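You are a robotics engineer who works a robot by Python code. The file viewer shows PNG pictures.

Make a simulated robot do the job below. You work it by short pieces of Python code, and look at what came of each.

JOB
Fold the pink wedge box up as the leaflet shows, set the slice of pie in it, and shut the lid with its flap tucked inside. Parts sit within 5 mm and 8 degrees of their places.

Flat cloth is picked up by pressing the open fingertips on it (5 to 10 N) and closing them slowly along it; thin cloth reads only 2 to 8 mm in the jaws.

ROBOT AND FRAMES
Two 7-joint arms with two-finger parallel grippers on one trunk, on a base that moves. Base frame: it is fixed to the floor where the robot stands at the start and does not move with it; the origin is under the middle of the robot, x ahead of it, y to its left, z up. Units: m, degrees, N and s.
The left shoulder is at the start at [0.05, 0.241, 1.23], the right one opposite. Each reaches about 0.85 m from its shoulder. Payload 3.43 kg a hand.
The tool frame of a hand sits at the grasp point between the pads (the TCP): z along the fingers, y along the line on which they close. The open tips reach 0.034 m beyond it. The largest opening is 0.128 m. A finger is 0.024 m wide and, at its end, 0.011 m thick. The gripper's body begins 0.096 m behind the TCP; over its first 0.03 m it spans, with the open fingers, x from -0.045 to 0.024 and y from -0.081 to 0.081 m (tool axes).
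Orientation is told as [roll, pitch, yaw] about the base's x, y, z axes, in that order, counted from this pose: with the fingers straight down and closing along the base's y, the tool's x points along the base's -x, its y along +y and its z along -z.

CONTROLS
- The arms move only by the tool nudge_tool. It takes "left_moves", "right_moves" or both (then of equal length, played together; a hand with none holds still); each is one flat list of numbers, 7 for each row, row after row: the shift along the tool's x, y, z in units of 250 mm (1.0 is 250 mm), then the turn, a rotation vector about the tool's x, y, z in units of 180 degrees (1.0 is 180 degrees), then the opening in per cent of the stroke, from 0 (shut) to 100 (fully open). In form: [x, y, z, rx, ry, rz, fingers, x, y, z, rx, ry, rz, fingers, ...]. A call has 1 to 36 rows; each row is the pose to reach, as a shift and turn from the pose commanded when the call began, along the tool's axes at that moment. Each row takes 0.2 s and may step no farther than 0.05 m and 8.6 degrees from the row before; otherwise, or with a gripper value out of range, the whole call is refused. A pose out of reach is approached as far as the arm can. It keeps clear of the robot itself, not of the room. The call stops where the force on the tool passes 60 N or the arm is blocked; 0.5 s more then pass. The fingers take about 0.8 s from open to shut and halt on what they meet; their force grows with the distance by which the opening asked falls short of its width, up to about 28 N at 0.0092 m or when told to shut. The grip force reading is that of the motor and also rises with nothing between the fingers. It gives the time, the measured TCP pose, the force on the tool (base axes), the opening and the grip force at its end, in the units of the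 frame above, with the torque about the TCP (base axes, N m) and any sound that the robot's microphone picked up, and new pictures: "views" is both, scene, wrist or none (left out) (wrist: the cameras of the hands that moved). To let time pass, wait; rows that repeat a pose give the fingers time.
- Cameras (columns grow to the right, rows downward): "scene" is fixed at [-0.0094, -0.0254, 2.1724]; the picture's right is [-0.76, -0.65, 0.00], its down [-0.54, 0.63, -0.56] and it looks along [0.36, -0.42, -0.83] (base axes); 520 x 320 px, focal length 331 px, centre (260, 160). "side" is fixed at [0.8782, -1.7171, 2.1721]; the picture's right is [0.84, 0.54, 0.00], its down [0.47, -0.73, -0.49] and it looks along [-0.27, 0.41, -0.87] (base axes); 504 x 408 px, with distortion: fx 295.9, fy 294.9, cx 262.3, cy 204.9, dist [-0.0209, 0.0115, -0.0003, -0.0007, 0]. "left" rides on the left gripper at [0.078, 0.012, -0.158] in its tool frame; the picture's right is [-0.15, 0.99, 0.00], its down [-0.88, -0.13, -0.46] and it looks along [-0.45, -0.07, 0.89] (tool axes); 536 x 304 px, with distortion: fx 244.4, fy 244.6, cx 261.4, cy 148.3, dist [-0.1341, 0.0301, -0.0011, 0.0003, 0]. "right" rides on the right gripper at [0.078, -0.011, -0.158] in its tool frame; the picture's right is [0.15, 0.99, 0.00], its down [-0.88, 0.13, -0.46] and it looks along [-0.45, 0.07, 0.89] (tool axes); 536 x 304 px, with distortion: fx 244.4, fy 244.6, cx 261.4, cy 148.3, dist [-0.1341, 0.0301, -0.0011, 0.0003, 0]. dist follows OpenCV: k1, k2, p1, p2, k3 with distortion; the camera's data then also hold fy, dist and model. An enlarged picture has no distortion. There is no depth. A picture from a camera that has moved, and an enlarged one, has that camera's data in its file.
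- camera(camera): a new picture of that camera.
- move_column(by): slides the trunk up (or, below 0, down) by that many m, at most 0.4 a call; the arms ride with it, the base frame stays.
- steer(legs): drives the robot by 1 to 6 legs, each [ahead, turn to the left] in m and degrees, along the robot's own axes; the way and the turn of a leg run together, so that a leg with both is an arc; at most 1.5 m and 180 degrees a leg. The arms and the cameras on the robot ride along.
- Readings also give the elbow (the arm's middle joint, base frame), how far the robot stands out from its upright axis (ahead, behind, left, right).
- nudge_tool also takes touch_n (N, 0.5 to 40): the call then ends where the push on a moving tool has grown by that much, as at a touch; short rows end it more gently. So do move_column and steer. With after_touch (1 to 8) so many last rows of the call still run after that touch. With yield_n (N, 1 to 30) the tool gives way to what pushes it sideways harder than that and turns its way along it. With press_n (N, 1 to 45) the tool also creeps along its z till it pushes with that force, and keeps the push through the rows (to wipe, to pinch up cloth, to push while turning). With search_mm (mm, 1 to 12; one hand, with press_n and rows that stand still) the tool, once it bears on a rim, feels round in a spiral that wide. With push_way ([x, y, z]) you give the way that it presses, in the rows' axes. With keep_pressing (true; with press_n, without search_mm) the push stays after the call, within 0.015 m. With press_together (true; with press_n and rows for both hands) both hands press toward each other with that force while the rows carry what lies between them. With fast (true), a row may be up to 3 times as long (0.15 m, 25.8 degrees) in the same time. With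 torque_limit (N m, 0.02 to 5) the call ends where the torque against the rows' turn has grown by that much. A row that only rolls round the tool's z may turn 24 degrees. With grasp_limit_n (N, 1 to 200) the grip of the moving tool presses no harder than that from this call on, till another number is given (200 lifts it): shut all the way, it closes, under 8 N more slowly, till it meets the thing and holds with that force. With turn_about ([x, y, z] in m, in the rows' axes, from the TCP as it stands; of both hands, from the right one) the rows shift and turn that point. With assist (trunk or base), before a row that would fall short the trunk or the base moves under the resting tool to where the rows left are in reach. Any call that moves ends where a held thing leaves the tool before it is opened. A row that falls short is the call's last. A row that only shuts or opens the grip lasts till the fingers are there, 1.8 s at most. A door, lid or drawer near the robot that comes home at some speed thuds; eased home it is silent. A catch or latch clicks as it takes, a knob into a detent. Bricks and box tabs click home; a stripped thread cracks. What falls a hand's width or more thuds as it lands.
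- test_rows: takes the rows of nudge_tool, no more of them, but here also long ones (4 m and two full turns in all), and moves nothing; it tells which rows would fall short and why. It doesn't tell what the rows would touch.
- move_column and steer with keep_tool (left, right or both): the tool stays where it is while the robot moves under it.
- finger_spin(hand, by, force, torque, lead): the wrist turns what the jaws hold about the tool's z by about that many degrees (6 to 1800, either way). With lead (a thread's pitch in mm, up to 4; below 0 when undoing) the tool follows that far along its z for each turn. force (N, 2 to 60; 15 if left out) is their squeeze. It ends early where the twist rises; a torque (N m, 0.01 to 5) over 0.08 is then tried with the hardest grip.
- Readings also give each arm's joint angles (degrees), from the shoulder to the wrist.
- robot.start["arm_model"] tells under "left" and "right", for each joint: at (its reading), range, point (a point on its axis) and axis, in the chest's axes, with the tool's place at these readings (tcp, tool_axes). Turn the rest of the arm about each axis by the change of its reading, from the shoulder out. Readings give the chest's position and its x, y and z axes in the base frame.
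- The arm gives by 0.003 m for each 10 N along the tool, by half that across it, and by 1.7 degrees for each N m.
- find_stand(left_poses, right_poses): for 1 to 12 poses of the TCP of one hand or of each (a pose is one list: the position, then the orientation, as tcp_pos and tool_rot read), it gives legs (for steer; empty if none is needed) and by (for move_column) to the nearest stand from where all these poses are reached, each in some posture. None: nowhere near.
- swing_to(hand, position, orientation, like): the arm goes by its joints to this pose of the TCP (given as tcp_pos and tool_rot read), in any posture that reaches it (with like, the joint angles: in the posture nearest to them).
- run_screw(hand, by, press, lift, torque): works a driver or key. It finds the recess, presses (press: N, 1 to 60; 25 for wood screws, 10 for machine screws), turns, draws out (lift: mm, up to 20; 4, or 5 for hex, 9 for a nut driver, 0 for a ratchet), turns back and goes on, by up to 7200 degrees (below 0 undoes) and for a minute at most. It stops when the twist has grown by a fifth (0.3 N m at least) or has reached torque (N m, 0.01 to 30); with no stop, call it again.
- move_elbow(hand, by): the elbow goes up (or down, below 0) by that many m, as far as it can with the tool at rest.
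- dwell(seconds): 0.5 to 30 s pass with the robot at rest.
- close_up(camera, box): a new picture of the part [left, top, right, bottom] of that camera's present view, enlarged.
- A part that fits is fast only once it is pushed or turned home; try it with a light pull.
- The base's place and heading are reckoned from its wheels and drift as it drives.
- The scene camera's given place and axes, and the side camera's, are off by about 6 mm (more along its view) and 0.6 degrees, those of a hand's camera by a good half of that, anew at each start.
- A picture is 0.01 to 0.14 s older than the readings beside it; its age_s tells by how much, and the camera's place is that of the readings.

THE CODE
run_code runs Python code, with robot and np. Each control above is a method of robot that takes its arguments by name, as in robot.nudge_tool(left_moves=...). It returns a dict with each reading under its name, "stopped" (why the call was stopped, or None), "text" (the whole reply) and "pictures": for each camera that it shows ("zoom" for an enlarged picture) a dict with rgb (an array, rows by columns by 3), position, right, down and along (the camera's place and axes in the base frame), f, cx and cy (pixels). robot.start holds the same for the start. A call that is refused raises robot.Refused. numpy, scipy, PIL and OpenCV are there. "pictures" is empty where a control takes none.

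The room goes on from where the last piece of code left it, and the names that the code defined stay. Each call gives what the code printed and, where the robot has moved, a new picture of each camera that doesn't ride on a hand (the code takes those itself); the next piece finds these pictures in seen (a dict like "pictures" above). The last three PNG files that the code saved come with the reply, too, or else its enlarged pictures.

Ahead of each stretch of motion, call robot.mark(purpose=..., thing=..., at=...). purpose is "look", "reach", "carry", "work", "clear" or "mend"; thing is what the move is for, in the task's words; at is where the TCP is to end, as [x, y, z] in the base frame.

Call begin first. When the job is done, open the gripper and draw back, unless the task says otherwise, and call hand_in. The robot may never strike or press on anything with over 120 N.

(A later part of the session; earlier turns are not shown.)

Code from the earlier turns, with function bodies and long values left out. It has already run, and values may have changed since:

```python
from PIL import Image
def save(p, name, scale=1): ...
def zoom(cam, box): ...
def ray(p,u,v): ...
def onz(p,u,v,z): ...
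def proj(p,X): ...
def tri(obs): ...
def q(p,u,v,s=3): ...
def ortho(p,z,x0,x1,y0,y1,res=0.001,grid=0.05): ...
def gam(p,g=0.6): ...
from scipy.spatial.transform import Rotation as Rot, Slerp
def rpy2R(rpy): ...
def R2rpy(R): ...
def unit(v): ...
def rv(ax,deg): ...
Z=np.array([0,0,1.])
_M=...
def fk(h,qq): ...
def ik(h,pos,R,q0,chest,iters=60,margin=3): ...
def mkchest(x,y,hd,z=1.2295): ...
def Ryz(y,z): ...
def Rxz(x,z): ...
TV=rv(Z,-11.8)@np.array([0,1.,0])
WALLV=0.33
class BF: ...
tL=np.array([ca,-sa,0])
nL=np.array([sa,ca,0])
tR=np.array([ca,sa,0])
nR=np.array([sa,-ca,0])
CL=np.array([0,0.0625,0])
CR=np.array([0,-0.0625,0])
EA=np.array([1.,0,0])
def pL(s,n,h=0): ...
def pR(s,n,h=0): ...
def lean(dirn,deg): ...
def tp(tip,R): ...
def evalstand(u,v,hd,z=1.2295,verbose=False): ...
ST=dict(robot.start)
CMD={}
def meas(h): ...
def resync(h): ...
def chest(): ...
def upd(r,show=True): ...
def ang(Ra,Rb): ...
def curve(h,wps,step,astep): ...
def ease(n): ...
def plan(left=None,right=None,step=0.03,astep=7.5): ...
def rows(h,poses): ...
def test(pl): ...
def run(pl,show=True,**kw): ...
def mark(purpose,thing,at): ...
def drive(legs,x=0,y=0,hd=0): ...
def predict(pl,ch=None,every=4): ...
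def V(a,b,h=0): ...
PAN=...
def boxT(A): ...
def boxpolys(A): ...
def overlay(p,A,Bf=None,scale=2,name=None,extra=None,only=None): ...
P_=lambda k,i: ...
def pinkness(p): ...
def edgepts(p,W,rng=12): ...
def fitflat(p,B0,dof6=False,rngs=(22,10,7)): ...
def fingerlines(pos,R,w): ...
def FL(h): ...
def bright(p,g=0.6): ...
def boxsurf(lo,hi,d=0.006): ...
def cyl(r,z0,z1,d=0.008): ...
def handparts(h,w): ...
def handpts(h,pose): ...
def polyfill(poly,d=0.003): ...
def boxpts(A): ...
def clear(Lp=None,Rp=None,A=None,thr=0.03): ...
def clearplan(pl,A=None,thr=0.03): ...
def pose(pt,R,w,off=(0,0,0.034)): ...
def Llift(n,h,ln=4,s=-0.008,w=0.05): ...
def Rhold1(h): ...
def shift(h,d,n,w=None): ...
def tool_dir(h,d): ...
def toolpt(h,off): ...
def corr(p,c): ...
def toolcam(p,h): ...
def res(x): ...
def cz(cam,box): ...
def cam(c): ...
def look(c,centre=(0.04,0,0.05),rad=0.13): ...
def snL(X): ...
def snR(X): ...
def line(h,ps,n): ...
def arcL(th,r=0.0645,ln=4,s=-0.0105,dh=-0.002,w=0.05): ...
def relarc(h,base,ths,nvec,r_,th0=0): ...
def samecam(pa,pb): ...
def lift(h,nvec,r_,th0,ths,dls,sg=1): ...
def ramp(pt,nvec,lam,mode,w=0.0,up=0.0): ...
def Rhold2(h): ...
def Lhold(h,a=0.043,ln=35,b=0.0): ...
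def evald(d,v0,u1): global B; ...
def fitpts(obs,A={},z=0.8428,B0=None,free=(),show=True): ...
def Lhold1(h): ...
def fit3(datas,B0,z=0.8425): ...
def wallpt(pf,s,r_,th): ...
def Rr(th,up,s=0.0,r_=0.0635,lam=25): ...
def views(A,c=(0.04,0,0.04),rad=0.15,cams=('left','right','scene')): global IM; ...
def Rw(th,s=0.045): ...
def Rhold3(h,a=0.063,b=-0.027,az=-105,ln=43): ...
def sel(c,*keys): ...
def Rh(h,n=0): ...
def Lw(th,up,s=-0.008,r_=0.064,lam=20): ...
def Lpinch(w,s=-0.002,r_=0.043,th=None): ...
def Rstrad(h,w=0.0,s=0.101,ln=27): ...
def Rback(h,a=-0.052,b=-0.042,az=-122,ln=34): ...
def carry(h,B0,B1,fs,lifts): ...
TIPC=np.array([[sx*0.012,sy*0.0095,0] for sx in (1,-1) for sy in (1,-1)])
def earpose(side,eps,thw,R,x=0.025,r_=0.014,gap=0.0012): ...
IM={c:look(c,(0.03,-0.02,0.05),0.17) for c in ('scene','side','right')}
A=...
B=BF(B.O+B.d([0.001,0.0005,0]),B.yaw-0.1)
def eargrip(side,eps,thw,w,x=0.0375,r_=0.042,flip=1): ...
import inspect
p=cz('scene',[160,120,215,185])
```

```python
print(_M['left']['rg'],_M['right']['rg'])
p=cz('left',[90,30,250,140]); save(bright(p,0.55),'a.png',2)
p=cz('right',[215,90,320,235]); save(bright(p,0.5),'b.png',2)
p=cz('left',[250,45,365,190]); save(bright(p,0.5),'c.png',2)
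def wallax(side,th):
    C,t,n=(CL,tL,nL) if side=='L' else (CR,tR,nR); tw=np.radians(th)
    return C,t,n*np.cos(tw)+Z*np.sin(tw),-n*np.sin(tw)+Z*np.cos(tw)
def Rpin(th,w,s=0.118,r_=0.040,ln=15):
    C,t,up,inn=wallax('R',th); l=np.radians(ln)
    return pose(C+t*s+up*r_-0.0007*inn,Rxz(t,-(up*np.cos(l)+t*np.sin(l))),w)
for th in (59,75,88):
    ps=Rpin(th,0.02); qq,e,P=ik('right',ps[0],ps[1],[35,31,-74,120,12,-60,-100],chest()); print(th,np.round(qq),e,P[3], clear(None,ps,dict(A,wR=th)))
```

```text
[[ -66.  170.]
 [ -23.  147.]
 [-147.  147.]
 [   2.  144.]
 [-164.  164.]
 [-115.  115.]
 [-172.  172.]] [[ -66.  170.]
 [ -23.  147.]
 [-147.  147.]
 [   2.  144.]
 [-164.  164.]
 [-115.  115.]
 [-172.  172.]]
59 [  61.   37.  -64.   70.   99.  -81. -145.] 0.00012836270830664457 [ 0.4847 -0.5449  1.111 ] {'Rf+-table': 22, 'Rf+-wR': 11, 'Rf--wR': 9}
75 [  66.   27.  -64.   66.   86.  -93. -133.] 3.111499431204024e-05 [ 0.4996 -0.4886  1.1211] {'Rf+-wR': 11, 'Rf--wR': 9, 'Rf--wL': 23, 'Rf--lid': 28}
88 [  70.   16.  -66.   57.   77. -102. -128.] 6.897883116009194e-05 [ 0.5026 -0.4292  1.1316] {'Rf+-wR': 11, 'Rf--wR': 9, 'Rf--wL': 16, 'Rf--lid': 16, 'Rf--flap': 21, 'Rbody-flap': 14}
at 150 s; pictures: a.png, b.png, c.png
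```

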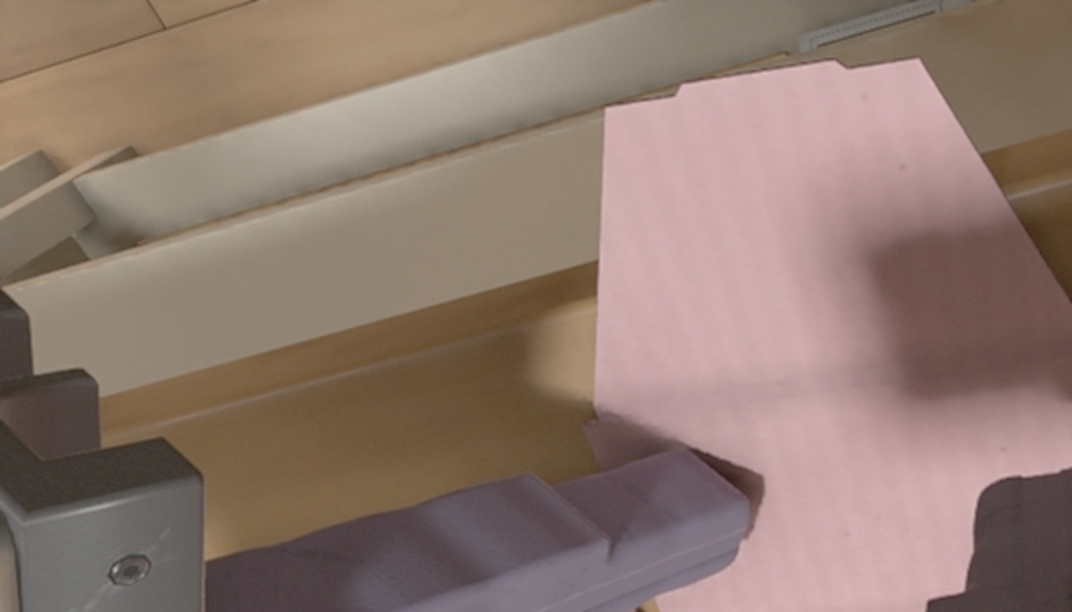

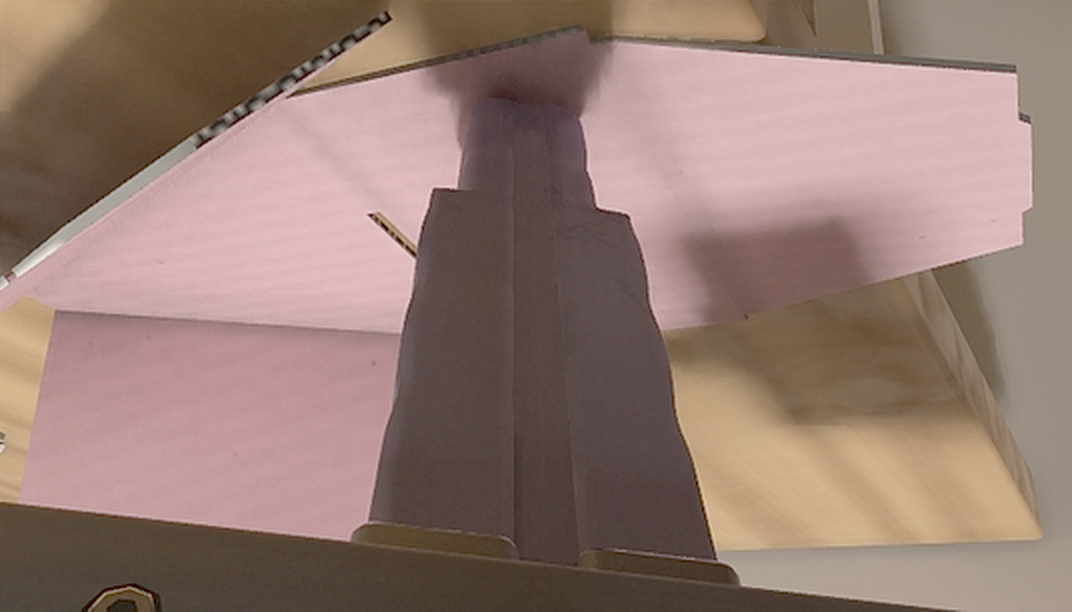

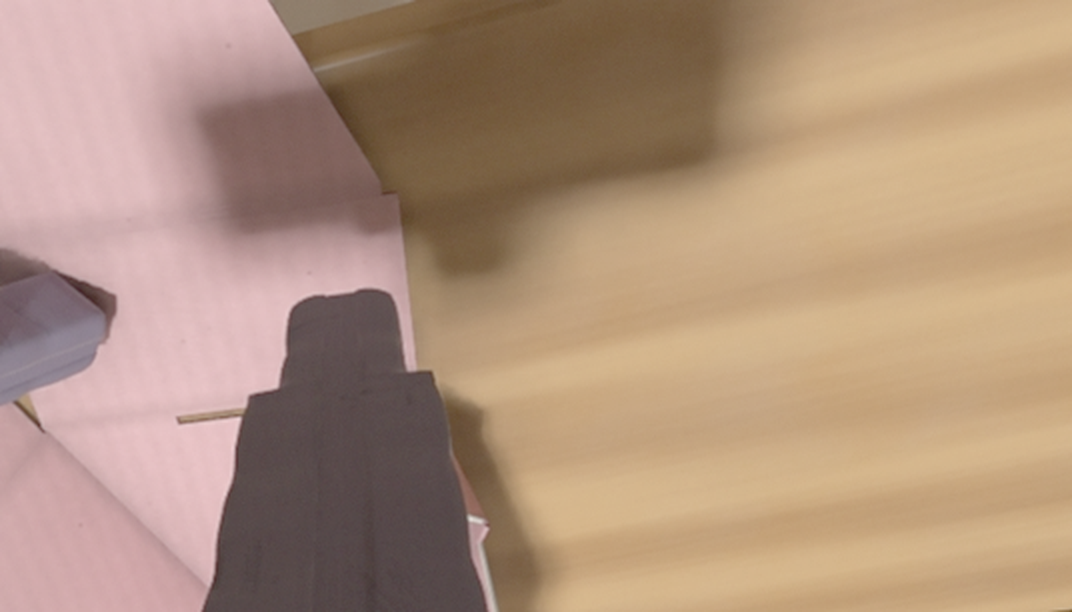

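```python
def Lear(eps,thw,tilt,ln,yawd,x=0.036,r_=0.018,gap=0.0012):
    C,t,up,inn=wallax('R',90-tilt); l=np.radians(ln)
    z=-(up*np.cos(l)-t*np.sin(l))
    R=Rxz(rv(Z,yawd)@EA,z)
    return earpose('R',eps,thw,R,x,r_,gap)
for thw,tilt,ln in ((60,26,12),(66,22,12),(72,16,14)):
  for yawd in (203,113):
    print('---',thw,tilt,ln,yawd)
    qq=ST['left_joint angles']
    for eps in (0,60,110,155):
        ps=Lear(eps,thw,tilt,ln,yawd); qq,e,P=ik('left',ps[0],ps[1],qq,chest())
        print(eps,np.round(qq),'%.4f'%e,'wall %.3f'%(WALLV-0.06-P[3]@TV),clear(ps,Rpin(thw,0),dict(A,wR=thw,eR=eps),0.02))
print('lift')
for mode in ('x-','pad+','pad-'):
  for lam in (25,35,45):
    ps=ramp(V(-0.12,0,-0.02),-EA,lam,mode); qq,e,P=ik('left',ps[0],ps[1],ST['left_joint angles'],chest())
    print(mode,lam,np.round(qq),'%.4f'%e,'wall %.3f'%(WALLV-0.06-P[3]@TV),np.round(B.R.T@ps[1][:,0],2))
```

```text
--- 60 26 12 203
0 [  63.  -20.  -93.   76.   47. -112.   75.] 0.0102 wall 0.242 {'Lf+-table': 10, 'Lf+-tabletop': 10, 'Lf+-eR': 0, 'Lf--table': 5, 'Lf--tabletop': 5, 'Lf--eR': 8, 'Rf+-wR': 1, 'Rf--wR': 1}
60 [  69.  -17.  -95.   79.   54. -112.   77.] 0.0000 wall 0.222 {'Lf+-eR': 2, 'Lf--eR': 6, 'Rf+-wR': 1, 'Rf--wR': 1}
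110 [  72.  -16.  -93.   76.   54. -110.   72.] 0.0000 wall 0.213 {'Lf+-eR': 4, 'Lf--eR': 1, 'Rf+-wR': 1, 'Rf--wR': 1}
155 [  72.  -20.  -94.   65.   54. -106.   67.] 0.0001 wall 0.233 {'Lf+-eR': 11, 'Lf--wR': 14, 'Lf--eR': 0, 'Rf+-wR': 1, 'Rf--wR': 1}
--- 60 26 12 113
0 [  63.  -20.  -92.   76.   46. -112.  -10.] 0.0122 wall 0.243 {'Lf+-table': 6, 'Lf+-tabletop': 6, 'Lf+-eR': 0, 'Lf--table': 3, 'Lf--tabletop': 3, 'Lf--eR': 1, 'Rf+-wR': 1, 'Rf--wR': 1}
60 [  69.  -17.  -94.   79.   54. -112.   -8.] 0.0000 wall 0.222 {'Lf+-eR': 1, 'Lf--eR': 11, 'Rf+-wR': 1, 'Rf--wR': 1}
110 [  72.  -16.  -93.   75.   54. -110.  -12.] 0.0000 wall 0.214 {'Lf+-eR': 1, 'Lf--eR': 10, 'Rf+-wR': 1, 'Rf--wR': 1}
155 [  72.  -20.  -94.   66.   54. -106.  -17.] 0.0001 wall 0.232 {'Lf+-wR': 17, 'Lf+-eR': 1, 'Lf--wR': 16, 'Lf--eR': 4, 'Rf+-wR': 1, 'Rf--wR': 1}
--- 66 22 12 203
0 [  65.  -19.  -93.   77.   51. -109.   77.] 0.0000 wall 0.236 {'Lf+-table': 12, 'Lf+-tabletop': 12, 'Lf+-eR': 0, 'Lf--table': 8, 'Lf--tabletop': 8, 'Lf--eR': 10, 'Rf+-wR': 1, 'Rf--wR': 1}
60 [  67.  -14.  -91.   84.   52. -111.   77.] 0.0000 wall 0.204 {'Lf+-eR': 1, 'Lf--eR': 6, 'Rf+-wR': 1, 'Rf--wR': 1}
110 [  69.  -12.  -90.   80.   52. -109.   72.] 0.0000 wall 0.195 {'Lf+-eR': 4, 'Lf--eR': 2, 'Rf+-wR': 1, 'Rf--wR': 1}
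155 [  70.  -16.  -90.   70.   51. -105.   67.] 0.0001 wall 0.213 {'Lf+-eR': 11, 'Lf--wR': 13, 'Lf--eR': 0, 'Rf+-wR': 1, 'Rf--wR': 1}
--- 66 22 12 113
0 [  69.  -20.  -96.   76.   55. -107.   -7.] 0.0002 wall 0.237 {'Lf+-table': 8, 'Lf+-tabletop': 9, 'Lf+-eR': 0, 'Lf--table': 6, 'Lf--tabletop': 6, 'Lf--eR': 1, 'Rf+-wR': 1, 'Rf--wR': 1}
60 [  71.  -14.  -94.   83.   56. -108.   -7.] 0.0000 wall 0.201 {'Lf+-eR': 1, 'Lf--eR': 11, 'Rf+-wR': 1, 'Rf--wR': 1}
110 [  73.  -12.  -93.   80.   56. -106.  -12.] 0.0000 wall 0.193 {'Lf+-eR': 1, 'Lf--eR': 10, 'Rf+-wR': 1, 'Rf--wR': 1}
155 [  73.  -16.  -93.   71.   56. -103.  -17.] 0.0001 wall 0.210 {'Lf+-wR': 17, 'Lf+-eR': 1, 'Lf--wR': 17, 'Lf--eR': 5, 'Rf+-wR': 1, 'Rf--wR': 1}
--- 72 16 14 203
0 [  65.  -14.  -91.   85.   49. -107.   79.] 0.0000 wall 0.207 {'Lf+-table': 13, 'Lf+-tabletop': 13, 'Lf+-eR': 0, 'Lf--table': 10, 'Lf--tabletop': 10, 'Lf--eR': 10, 'Rf+-wR': 1, 'Rf--wR': 1}
60 [  66.   -8.  -89.   91.   50. -108.   78.] 0.0000 wall 0.176 {'Lf+-eR': 1, 'Lf--eR': 6, 'Rf+-wR': 1, 'Rf--wR': 1}
110 [  68.   -6.  -88.   88.   50. -106.   73.] 0.0000 wall 0.166 {'Lf+-eR': 4, 'Lf--eR': 2, 'Rf+-wR': 1, 'Rf--wR': 1}
155 [  69.  -10.  -88.   79.   50. -102.   69.] 0.0001 wall 0.182 {'Lf+-eR': 11, 'Lf--wR': 13, 'Lf--eR': 0, 'Rf+-wR': 1, 'Rf--wR': 1}
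--- 72 16 14 113
0 [  75.  -15. -100.   85.   61.  -98.   -1.] 0.0000 wall 0.205 {'Lf+-table': 12, 'Lf+-tabletop': 12, 'Lf+-eR': 0, 'Lf--table': 9, 'Lf--tabletop': 9, 'Lf--eR': 1, 'Rf+-wR': 1, 'Rf--wR': 1}
60 [ 77.  -9. -99.  91.  62. -99.  -2.] 0.0000 wall 0.170 {'Lf+-eR': 1, 'Lf--eR': 11, 'Rf+-wR': 1, 'Rf--wR': 1}
110 [ 78.  -7. -98.  88.  62. -97.  -7.] 0.0000 wall 0.161 {'Lf+-eR': 1, 'Lf--eR': 10, 'Rf+-wR': 1, 'Rf--wR': 1}
155 [ 78. -10. -98.  79.  62. -94. -12.] 0.0001 wall 0.176 {'Lf+-wR': 17, 'Lf+-eR': 1, 'Lf--wR': 17, 'Lf--eR': 5, 'Rf+-wR': 1, 'Rf--wR': 1}
lift
x- 25 [ 50.  37. -89. 130.  30. -78.  56.] 0.0000 wall 0.020 [-0.91 -0.   -0.42]
x- 35 [ 43.  42. -91. 133.  14. -70.  58.] 0.0000 wall 0.017 [-0.82  0.   -0.57]
x- 45 [ 35.  47. -91. 133.  -5. -60.  63.] 0.0000 wall 0.020 [-0.71  0.   -0.71]
pad+ 25 [ 34.  33. -71. 128.  27. -86. 132.] 0.0000 wall 0.057 [ 0. -1.  0.]
pad+ 35 [ 25.  38. -70. 132.  14. -75. 132.] 0.0000 wall 0.060 [ 0. -1.  0.]
pad+ 45 [ 12.  42. -65. 133.   0. -61. 131.] 0.0001 wall 0.072 [ 0. -1.  0.]
pad- 25 [  68.   34. -105.  128.   35.  -70.  -22.] 0.0000 wall 0.007 [-0.  1.  0.]
pad- 35 [  66.   37. -112.  132.   16.  -66.  -14.] 0.0000 wall -0.001 [-0.  1.  0.]
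pad- 45 [  64.   40. -119.  133.   -5.  -63.   -5.] 0.0000 wall -0.004 [-0.  1.  0.]
at 150 s; pictures: none, as the robot has not moved
```

```python
def midR(R0_,R1_,f): return Slerp([0,1],Rot.from_matrix([R0_,R1_]))(f).as_matrix()
R0b=B.R.T@CMD['right'][1]; pre=Rpin(59,0.022,s=0.125,r_=0.078); R1b=B.R.T@pre[1]
def Raz(az,ldir,ln): return Rxz(rv(Z,az)@EA,lean(rv(Z,ldir)@EA,ln))
print(np.round(R1b,2))
wps=[pose(V(-0.064,-0.054,0.035),Raz(-118,-120,33),0.0),
     pose(V(-0.045,-0.075,0.085),Raz(-85,-100,30),0.005),
     pose(V(0.05,-0.075,0.095),Raz(-25,-70,30),0.016),pre]
pl=plan(right=wps)
predict(pl,every=3); clearplan(pl,A); test(pl)
```

```text
[[ 0.83  0.34 -0.44]
 [ 0.51 -0.79  0.35]
 [-0.22 -0.52 -0.83]]
right 2 [ 39.  34. -72. 139.  22. -95.  54.] [ 0.426 -0.55   1.023] wall 0.721 err 0.0000
right 4 [ 45.  40. -68. 141.  36. -90.  40.] [ 0.444 -0.573  1.058] wall 0.741 err 0.0044
right 5 [ 48.  43. -66. 141.  43. -87.  31.] [ 0.448 -0.587  1.074] wall 0.753 err 0.0036
right 8 [ 52.  53. -65. 138.  56. -74.   2.] [ 0.442 -0.632  1.112] wall 0.798 err 0.0001
right 11 [ 56.  59. -64. 129.  72. -66. -34.] [ 0.437 -0.652  1.137] wall 0.819 err 0.0000
right 14 [ 60.  57. -64. 115.  86. -68. -71.] [ 0.448 -0.642  1.142] wall 0.807 err 0.0001
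right 17 [  61.   51.  -63.   97.   97.  -73. -108.] [ 0.463 -0.615  1.134] wall 0.777 err 0.0000
right 20 [  64.   41.  -63.   74.  102.  -83. -140.] [ 0.484 -0.566  1.128] wall 0.725 err 0.0001
right 21 [  64.   40.  -63.   71.  102.  -85. -144.] [ 0.487 -0.557  1.128] wall 0.716 err 0.0000
{'Rf+-table': (8, 0), 'Rf+-tabletop': (8, 0), 'Rf+-back': (6, 0), 'Rf+-top': (6, 0), 'Rf+-in': (7, 0), 'Rf--table': (8, 0), 'Rf--tabletop': (8, 0), 'Rf--eR': (27, 0), 'Rf--back': (6, 0), 'Rf--top': (11, 0), 'Rf--in': (14, 0), 'Rf+-wR': (16, 21), 'Rf--wR': (15, 21), 'Rf+-pie': (30, 21)}
every row is in reach 22 rows
at 150 s; pictures: scene, side
```

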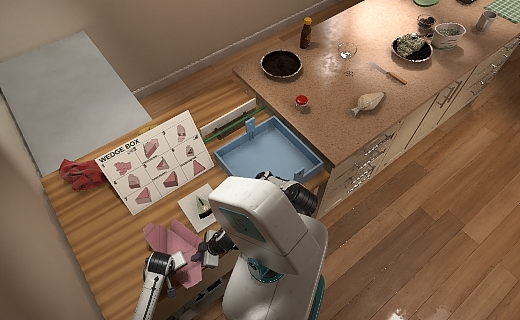

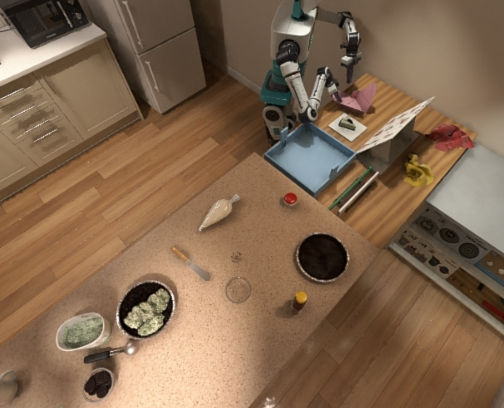

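```python
wps=[pose(V(-0.058,-0.050,0.035),Raz(-116,-116,32),0.0),
     pose(V(-0.03,-0.07,0.085),Raz(-85,-95,29),0.005),
     pose(V(0.055,-0.07,0.095),Raz(-25,-68,30),0.016),pre]
pl=plan(right=wps); clearplan(pl,A); predict(pl,every=5)
mark('reach','right side wall of the box',pre[0])
run(pl); resync('right')
views(A)
```

```text
{'Rf+-table': (9, 0), 'Rf+-tabletop': (9, 0), 'Rf+-back': (7, 0), 'Rf+-top': (7, 0), 'Rf+-in': (9, 0), 'Rf--table': (9, 0), 'Rf--tabletop': (9, 0), 'Rf--eR': (28, 0), 'Rf--back': (7, 0), 'Rf--top': (13, 0), 'Rf--in': (16, 0), 'Rf+-wR': (16, 21), 'Rf--wR': (15, 21), 'Rf+-pie': (30, 21)}
right 4 [ 47.  43. -65. 139.  43. -85.  35.] [ 0.445 -0.589  1.072] wall 0.756 err 0.0000
right 9 [ 54.  56. -63. 130.  67. -69. -17.] [ 0.442 -0.64   1.124] wall 0.806 err 0.0001
right 14 [ 59.  55. -63. 112.  87. -70. -73.] [ 0.451 -0.635  1.137] wall 0.799 err 0.0001
right 19 [  62.   44.  -62.   80.  100.  -81. -132.] [ 0.478 -0.579  1.126] wall 0.739 err 0.0002
right 21 [  64.   39.  -62.   71.  101.  -85. -144.] [ 0.487 -0.556  1.125] wall 0.715 err 0.0000
>> right joints allow a turn about the tool's z of: [320.0, -20.0]
>> stops so far: 1
l tip(box mm) [-75.9  50.4  84.4] err [ 1.7 -0.8  0. ] F(box) [-0.6 -0.8 -0.5] M [-0.03 -0.02  0.04] w 0.0 3.9 q [ 69.  28. -74. 114.  67. -94.  44.] elb [0.26 0.2  1.13]
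r tip(box mm) [130.7 -49.1  62.8] err [ 0.4  1.1 -3.6] F(box) [-0.3  0.1 -0.1] M [ 0.02  0.02 -0.01] w 0.0217 0.0 q [  63.   38.  -60.   70.   99.  -86. -144.] elb [ 0.49 -0.55  1.12]
t 155.1 elbow-wall 0.022 chest z 1.2274 stopped None
at 155 s; pictures: scene, side, a.png, b.png, c.png
```

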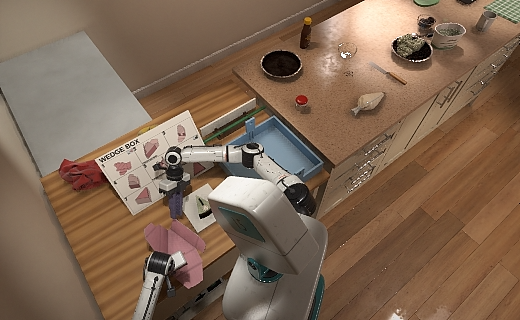

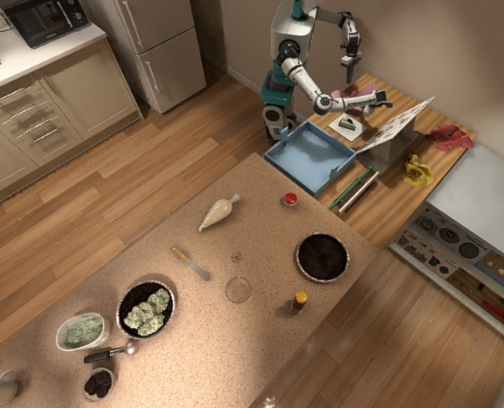

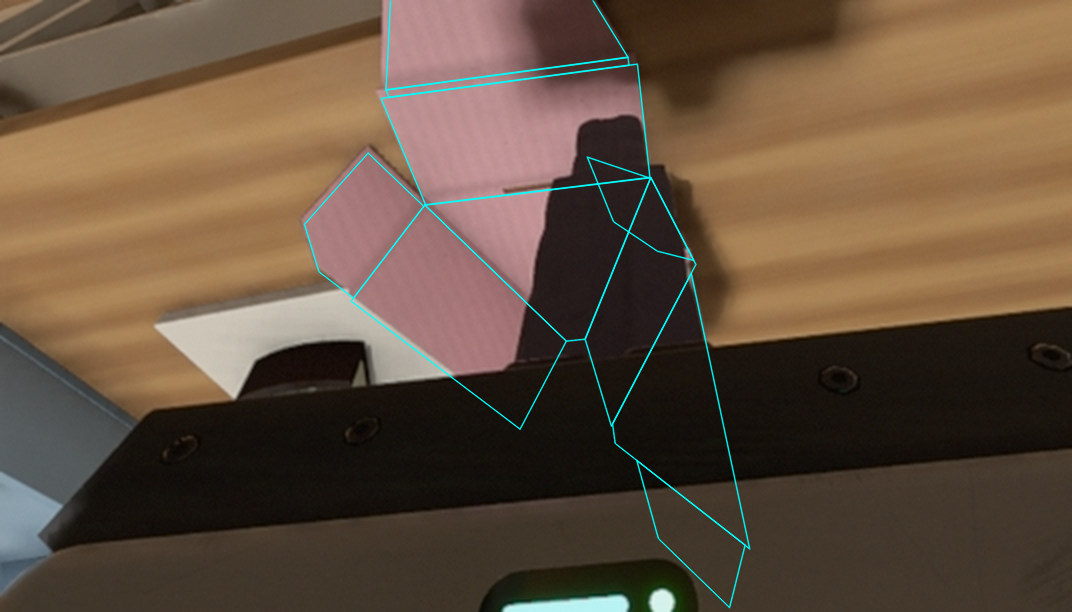

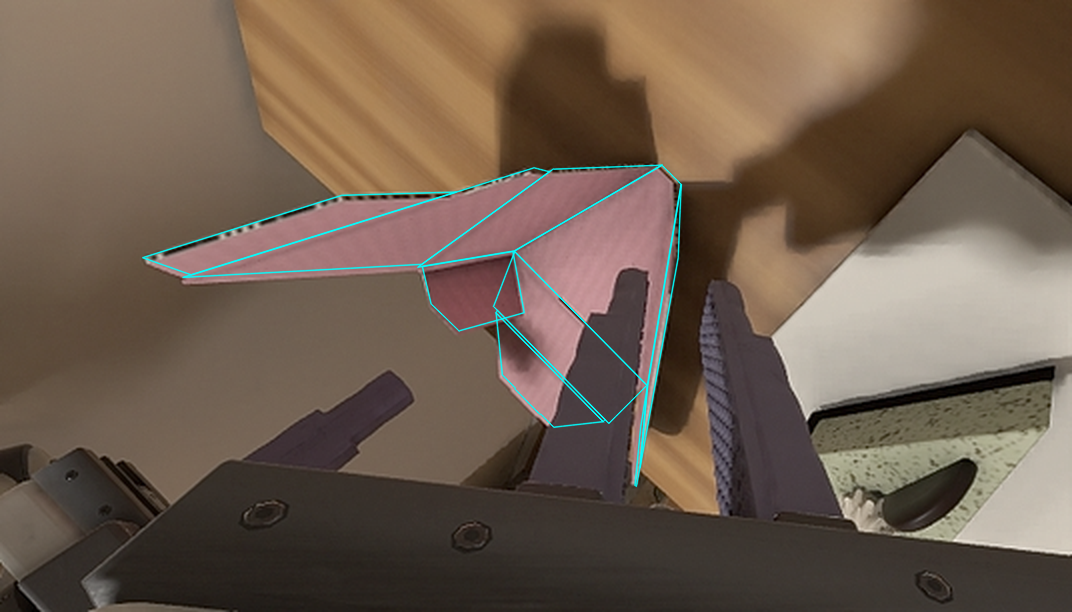

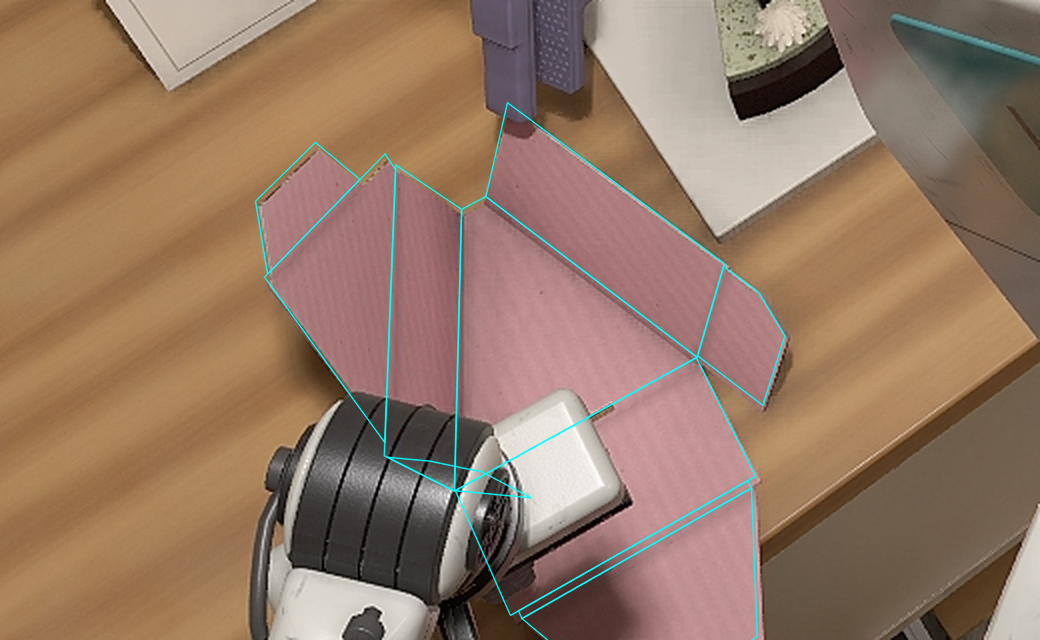

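```python
s_=IM['scene']; r_=IM['right']; l_=IM['left']
B,A=fitpts([(s_,(759,480),2,'back',P_('back',2)),(s_,(765,407),2,'eR',P_('eR',1)),(s_,(788,340),2,'eR',P_('eR',2)),(s_,(319,146),2,'flap',P_('flap',2)),(s_,(260,205),2,'flap',P_('flap',3)),
  (l_,(377,92),2,'back',P_('back',2)),(l_,(636,56),2,'back',P_('back',1)),(l_,(368,147),2,'eR',P_('eR',1)),(l_,(302,219),2,'eR',P_('eR',2)),
  (r_,(660,166),2,'base',P_('base',3)),(r_,(146,261),2,'flap',P_('flap',3)),(r_,(522,314),2,'eL',P_('eL',4)),(r_,(457,332),2,'eL',P_('eL',3)),(r_,(637,486),2,'eR',P_('eR',2))],A,z=0.8425,free=('wL','wR','eL'))
PIE1=cz('right',[380,150,536,290]); save(bright(PIE1,0.7),'a.png',2)
PIE2=cz('scene',[178,180,222,235]); save(bright(PIE2,0.7),'b.png',2)
PIE3=cz('left',[75,135,205,215]); save(bright(PIE3,0.5),'c.png',2)
```

```text
O [ 0.5154 -0.1377  0.8425] u,v 0.5326 -0.0294 yaw -18.10 {'wL': np.float64(75.1), 'wR': np.float64(57.2), 'eL': np.float64(72.4)} res mm [-0.9  0.1 -0.2  1.   0.4 -0.9 -0.9  0.1 -1.3  0.   0.8  0.8  0.2  1.5 -1.3  0.9 -1.   0.5 -0.6  1.7 -0.8  1.3 -0.1  0.   0.   0.2 -1.1  0.2]
at 155 s; pictures: a.png, b.png, c.png
```

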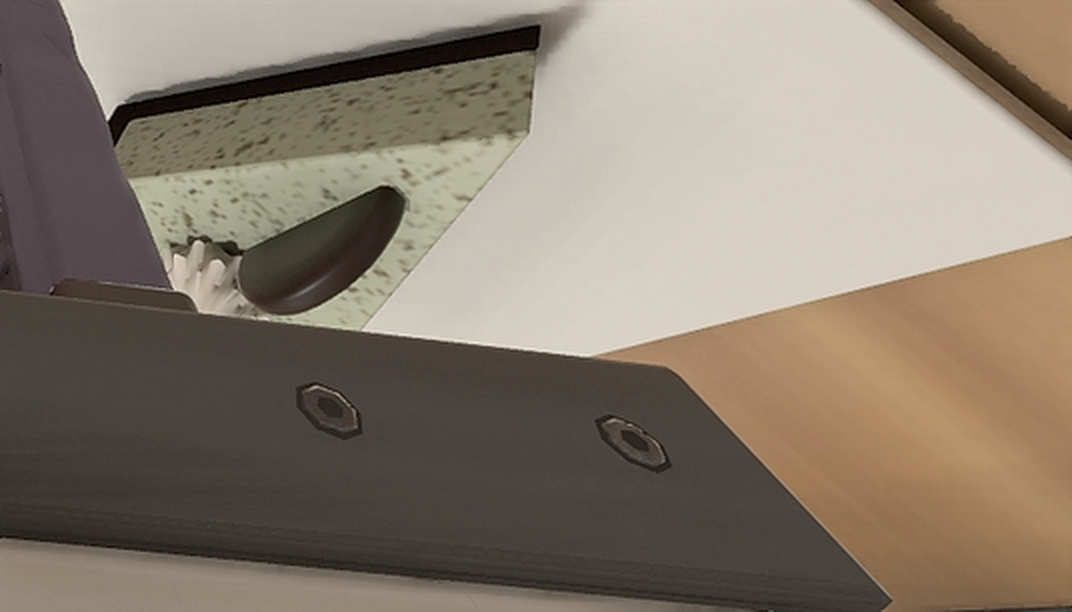

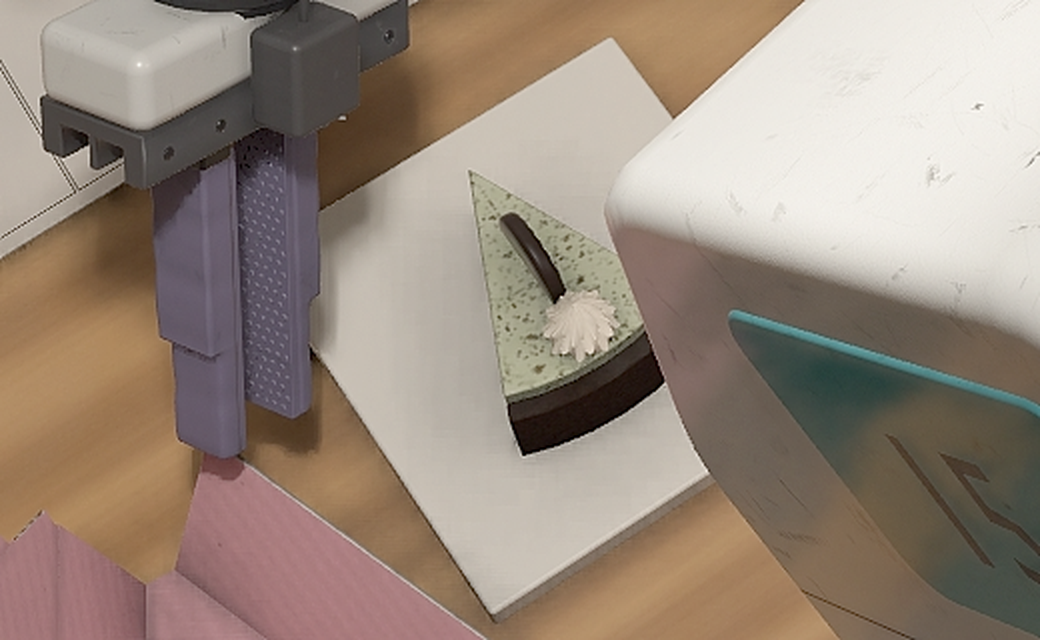

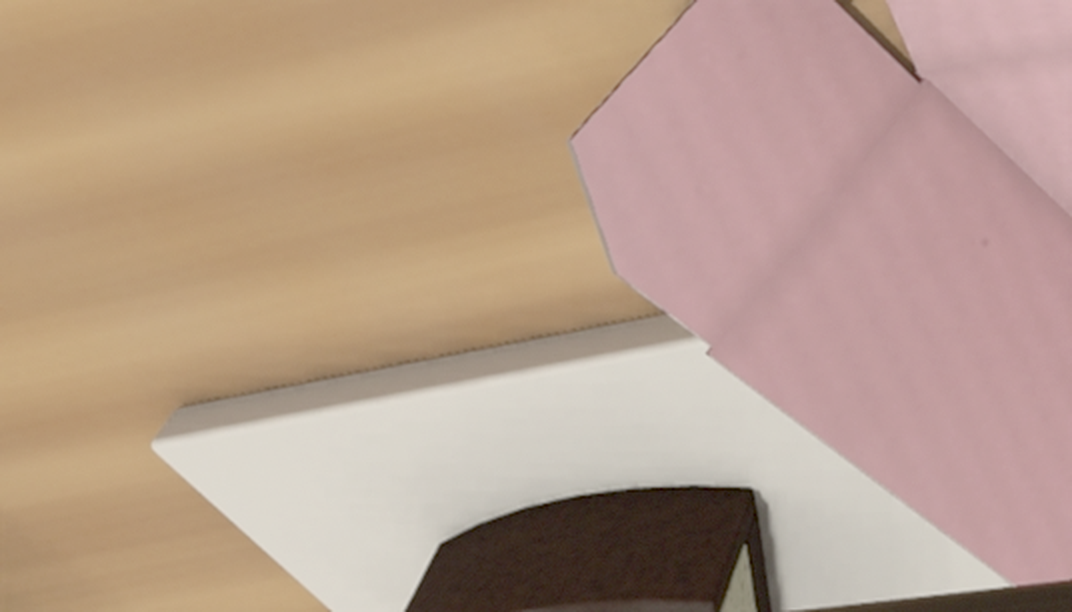

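```python
THW=72
LE=lambda eps,x=0.036,r_=0.018,gap=0.0012: Lear(eps,THW,16,14,203,x,r_,gap)
Ls=LE(0,gap=0.008); Rls=B.R.T@Ls[1]
print('start tip',B.inv(Ls[0]+0.034*Ls[1][:,2]))
plL=plan(left=[pose(V(-0.08,-0.03,0.075),midR(B.R.T@CMD['left'][1],Rls,0.6),0.0),pose(V(-0.066,-0.105,0.035),Rls,0.0)],step=0.022)
g=Rpin(57.5,0.022); plR=plan(right=[g],step=0.015)
n=len(plL['left']); print(n,len(plR['right']))
pl={'left':plL['left'],'right':plR['right']+[Rpin(57.5,0.0)]*(n-len(plR['right']))}
clearplan(pl,A,0.025); predict(pl,every=5)
mark('reach','right side wall and its ear',g[0])
run(pl)
views(A)
```

```text
start tip [-0.0242 -0.0972  0.0117]
10 5
{'Rf+-wR': (0, 5), 'Rf--wR': (0, 5), 'Rf+-table': (21, 4), 'Lf--eR': (24, 8)}
left 4 [  70.    7.  -83.  113.   58. -108.   74.] [0.315 0.108 1.123] wall 0.100 err 0.0000
left 9 [  66.  -12.  -92.   96.   53. -112.   87.] [0.332 0.003 1.107] wall 0.199 err 0.0000
right 4 [  59.   37.  -61.   71.   99.  -81. -145.] [ 0.481 -0.549  1.103] wall 0.709 err 0.0000
right 9 [  59.   37.  -61.   71.   99.  -81. -145.] [ 0.481 -0.549  1.103] wall 0.709 err 0.0000
>> left joints allow a turn about the tool's z of: [190.0, -80.0]
>> right joints allow a turn about the tool's z of: [320.0, -20.0]
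>> stops so far: 1
l tip(box mm) [ -65.5 -105.4   35.4] err [ 0.4 -0.8  0.4] F(box) [0.3 0.1 0. ] M [0.02 0.03 0.01] w 0.0 3.5 q [  78.  -14. -100.   96.   65. -102.   93.] elb [ 0.35 -0.    1.17]
r tip(box mm) [118.1 -35.9  34.4] err [ 0.9 -0.6  1. ] F(box) [-0.2  0.   2.7] M [ 0.16  0.04 -0.01] w 0.0007 28.3 q [  59.   38.  -62.   71.   99.  -81. -145.] elb [ 0.48 -0.55  1.1 ]
t 157.5 elbow-wall 0.199 chest z 1.2272 stopped None
at 158 s; pictures: scene, side, a.png, b.png, c.png
```

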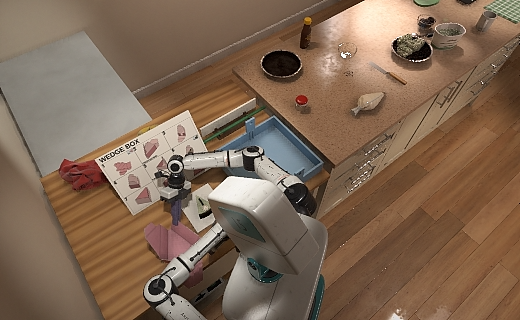

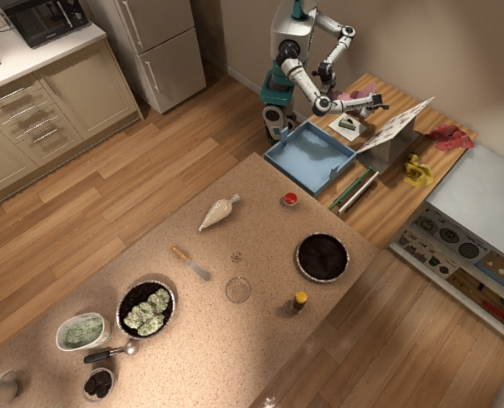

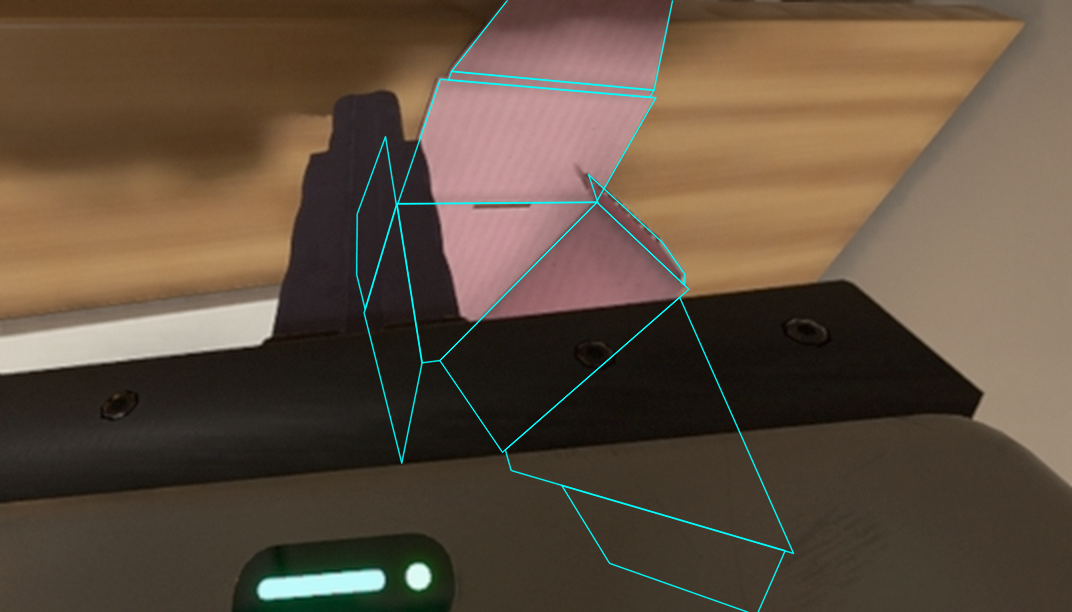

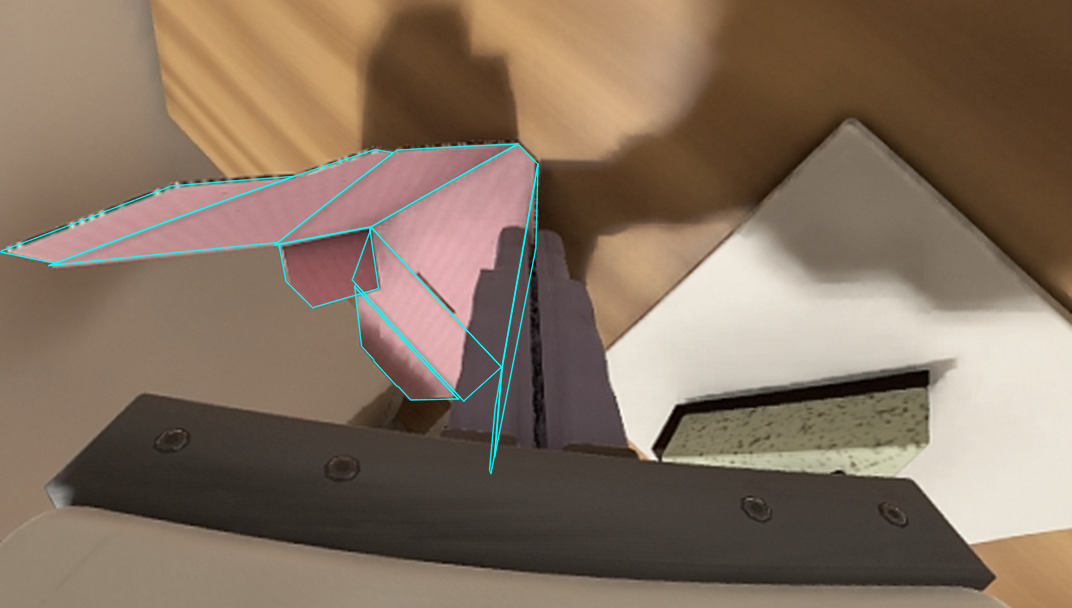

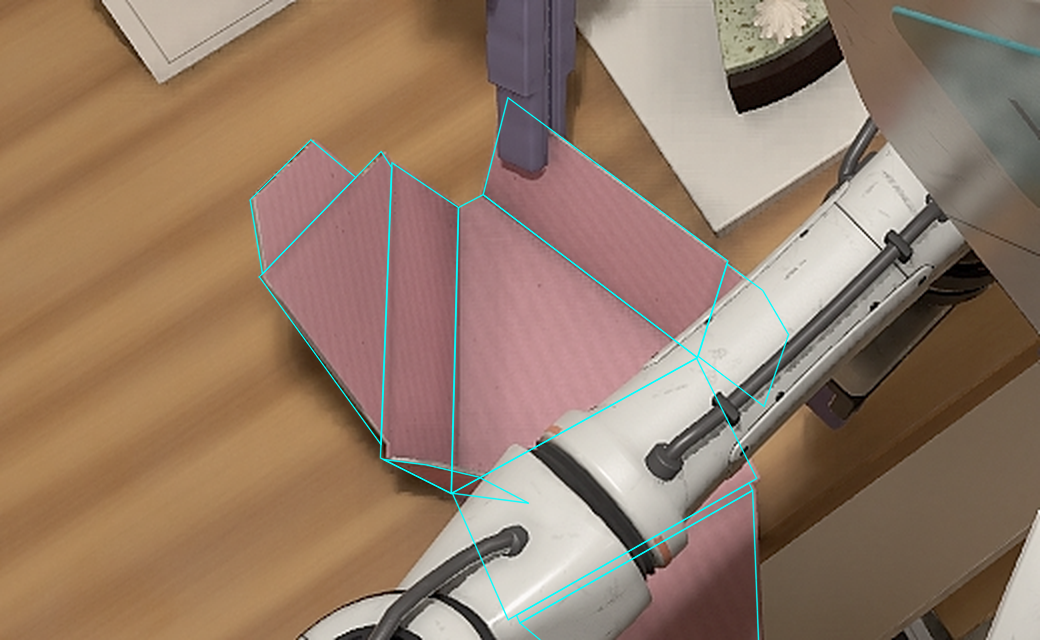

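```python
plR=[Rpin(57.5+(THW-57.5)*s,0.0) for s in ease(5)]
plR=[(p_+0.0005*Z*(i+1)/5,R_,w) for i,(p_,R_,w) in enumerate(plR)]
wl=[pose(V(-0.05,-0.112,0.022),Rls,0.0),LE(0,gap=0.008)]+[LE(e) for e in (10,30,50,70,90,110,126)]
plL=plan(left=wl,step=0.009)['left']; n=len(plL); print(n)
pl={'left':plL,'right':plR+[plR[-1]]*(n-5)}
for i in range(9):
    th=57.5+(THW-57.5)*(ease(5)[min(i,4)])
    print(i,np.round(1000*B.inv(plL[i][0]+0.034*plL[i][1][:,2])),clear(plL[i],None,dict(A,wR=th,eR=0),0.02))
predict(pl,every=6); test(pl)
```

```text
18
0 [ -64. -107.   33.] {}
1 [ -59. -110.   29.] {'Lf+-eR': 20}
2 [ -53. -112.   24.] {'Lf+-eR': 15, 'Lf--table': 20, 'Lf--tabletop': 20, 'Lf--eR': 20}
3 [ -46. -110.   20.] {'Lf+-table': 19, 'Lf+-tabletop': 19, 'Lf+-eR': 10, 'Lf--table': 16, 'Lf--tabletop': 16, 'Lf--eR': 19}
4 [ -36. -106.   16.] {'Lf+-table': 15, 'Lf+-tabletop': 15, 'Lf+-eR': 8, 'Lf--table': 12, 'Lf--tabletop': 12, 'Lf--eR': 19}
5 [ -28. -101.   13.] {'Lf+-table': 12, 'Lf+-tabletop': 12, 'Lf+-eR': 5, 'Lf--table': 9, 'Lf--tabletop': 9, 'Lf--eR': 18}
6 [-24. -97.  12.] {'Lf+-table': 11, 'Lf+-tabletop': 11, 'Lf+-eR': 1, 'Lf--table': 8, 'Lf--tabletop': 8, 'Lf--eR': 17}
7 [-28. -91.  14.] {'Lf+-table': 13, 'Lf+-tabletop': 13, 'Lf+-eR': 1, 'Lf--table': 10, 'Lf--tabletop': 10, 'Lf--eR': 9}
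8 [-33. -84.  17.] {'Lf+-table': 16, 'Lf+-tabletop': 16, 'Lf+-eR': 0, 'Lf--table': 13, 'Lf--tabletop': 13, 'Lf--eR': 0}
left 5 [  76.  -16. -101.   85.   63.  -97.   87.] [ 0.348 -0.011  1.154] wall 0.209 err 0.0000
left 11 [  79.   -9. -100.   92.   64.  -98.   86.] [0.348 0.031 1.164] wall 0.169 err 0.0001
left 17 [ 80.  -7. -99.  86.  64. -95.  79.] [0.348 0.038 1.171] wall 0.161 err 0.0001
right 5 [  68.   30.  -69.   68.   92.  -88. -134.] [ 0.501 -0.505  1.128] wall 0.662 err 0.0000
right 11 [  68.   30.  -69.   68.   92.  -88. -134.] [ 0.501 -0.505  1.128] wall 0.662 err 0.0000
right 17 [  68.   30.  -69.   68.   92.  -88. -134.] [ 0.501 -0.505  1.128] wall 0.662 err 0.0000
every row is in reach 18 rows
at 158 s; pictures: scene, side
```

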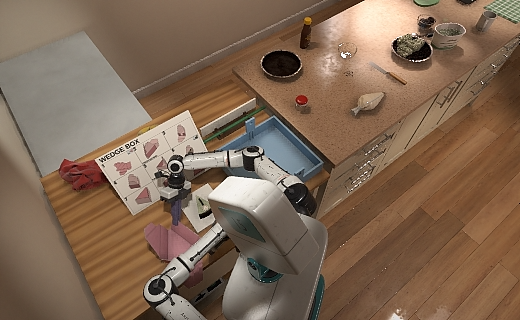

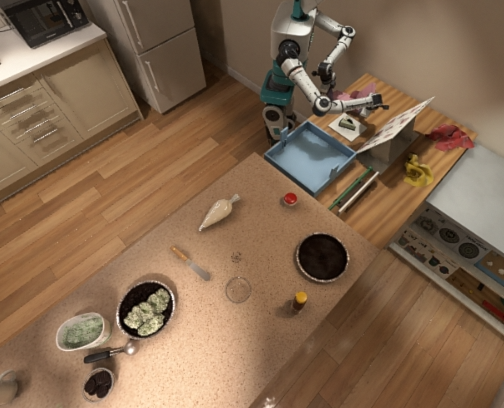

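```python
mark('work','right ear of the box',LE(158)[0])
run({h:v[:6] for h,v in pl.items()})
A['wR']=THW
pl2=plan(left=[LE(e) for e in (5,30,50,70,90,110,128,143,158)],step=0.006)
r=run(pl2,touch_n=3)
A['eR']=150
views(A)
```

```text
>> left joints allow a turn about the tool's z of: [60.0, -90.0]
>> right joints allow a turn about the tool's z of: [300.0, -30.0]
>> stops so far: 1
l tip(box mm) [ -24.4 -101.3   11.7] err [ 3.2 -1.  -1.3] F(box) [ 0.6  0.6 -0.2] M [-0.01  0.01 -0.02] w 0.0 3.7 q [  76.  -16. -101.   85.   63.  -98.   86.] elb [ 0.35 -0.01  1.15]
r tip(box mm) [114.6 -29.   38.5] err [ 0.5 -1.9  0.2] F(box) [0.7 0.3 2.8] M [0.07 0.04 0.03] w 0.0007 28.0 q [  67.   30.  -68.   69.   91.  -88. -133.] elb [ 0.5  -0.5   1.13]
t 159.3 elbow-wall 0.209 chest z 1.2272 stopped None
>> left joints allow a turn about the tool's z of: [250.0, -110.0]
>> stops so far: 1
l tip(box mm) [ 18.4 -32.7  25.1] err [ 0.9 -0.  -0.3] F(box) [-0.9 -0.3  0.4] M [-0.01  0.03  0.  ] w 0.0 3.8 q [ 79. -11. -99.  78.  64. -94.  74.] elb [0.35 0.02 1.17]
r tip(box mm) [114.5 -28.7  38.5] err [ 0.5 -1.7  0.1] F(box) [-0.5  1.1  2.6] M [ 0.13  0.11 -0.04] w 0.0007 28.5 q [  67.   30.  -68.   69.   91.  -88. -133.] elb [ 0.5  -0.5   1.13]
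t 164.4 elbow-wall 0.179 chest z 1.2275 stopped None
at 164 s; pictures: scene, side, a.png, b.png, c.png
```

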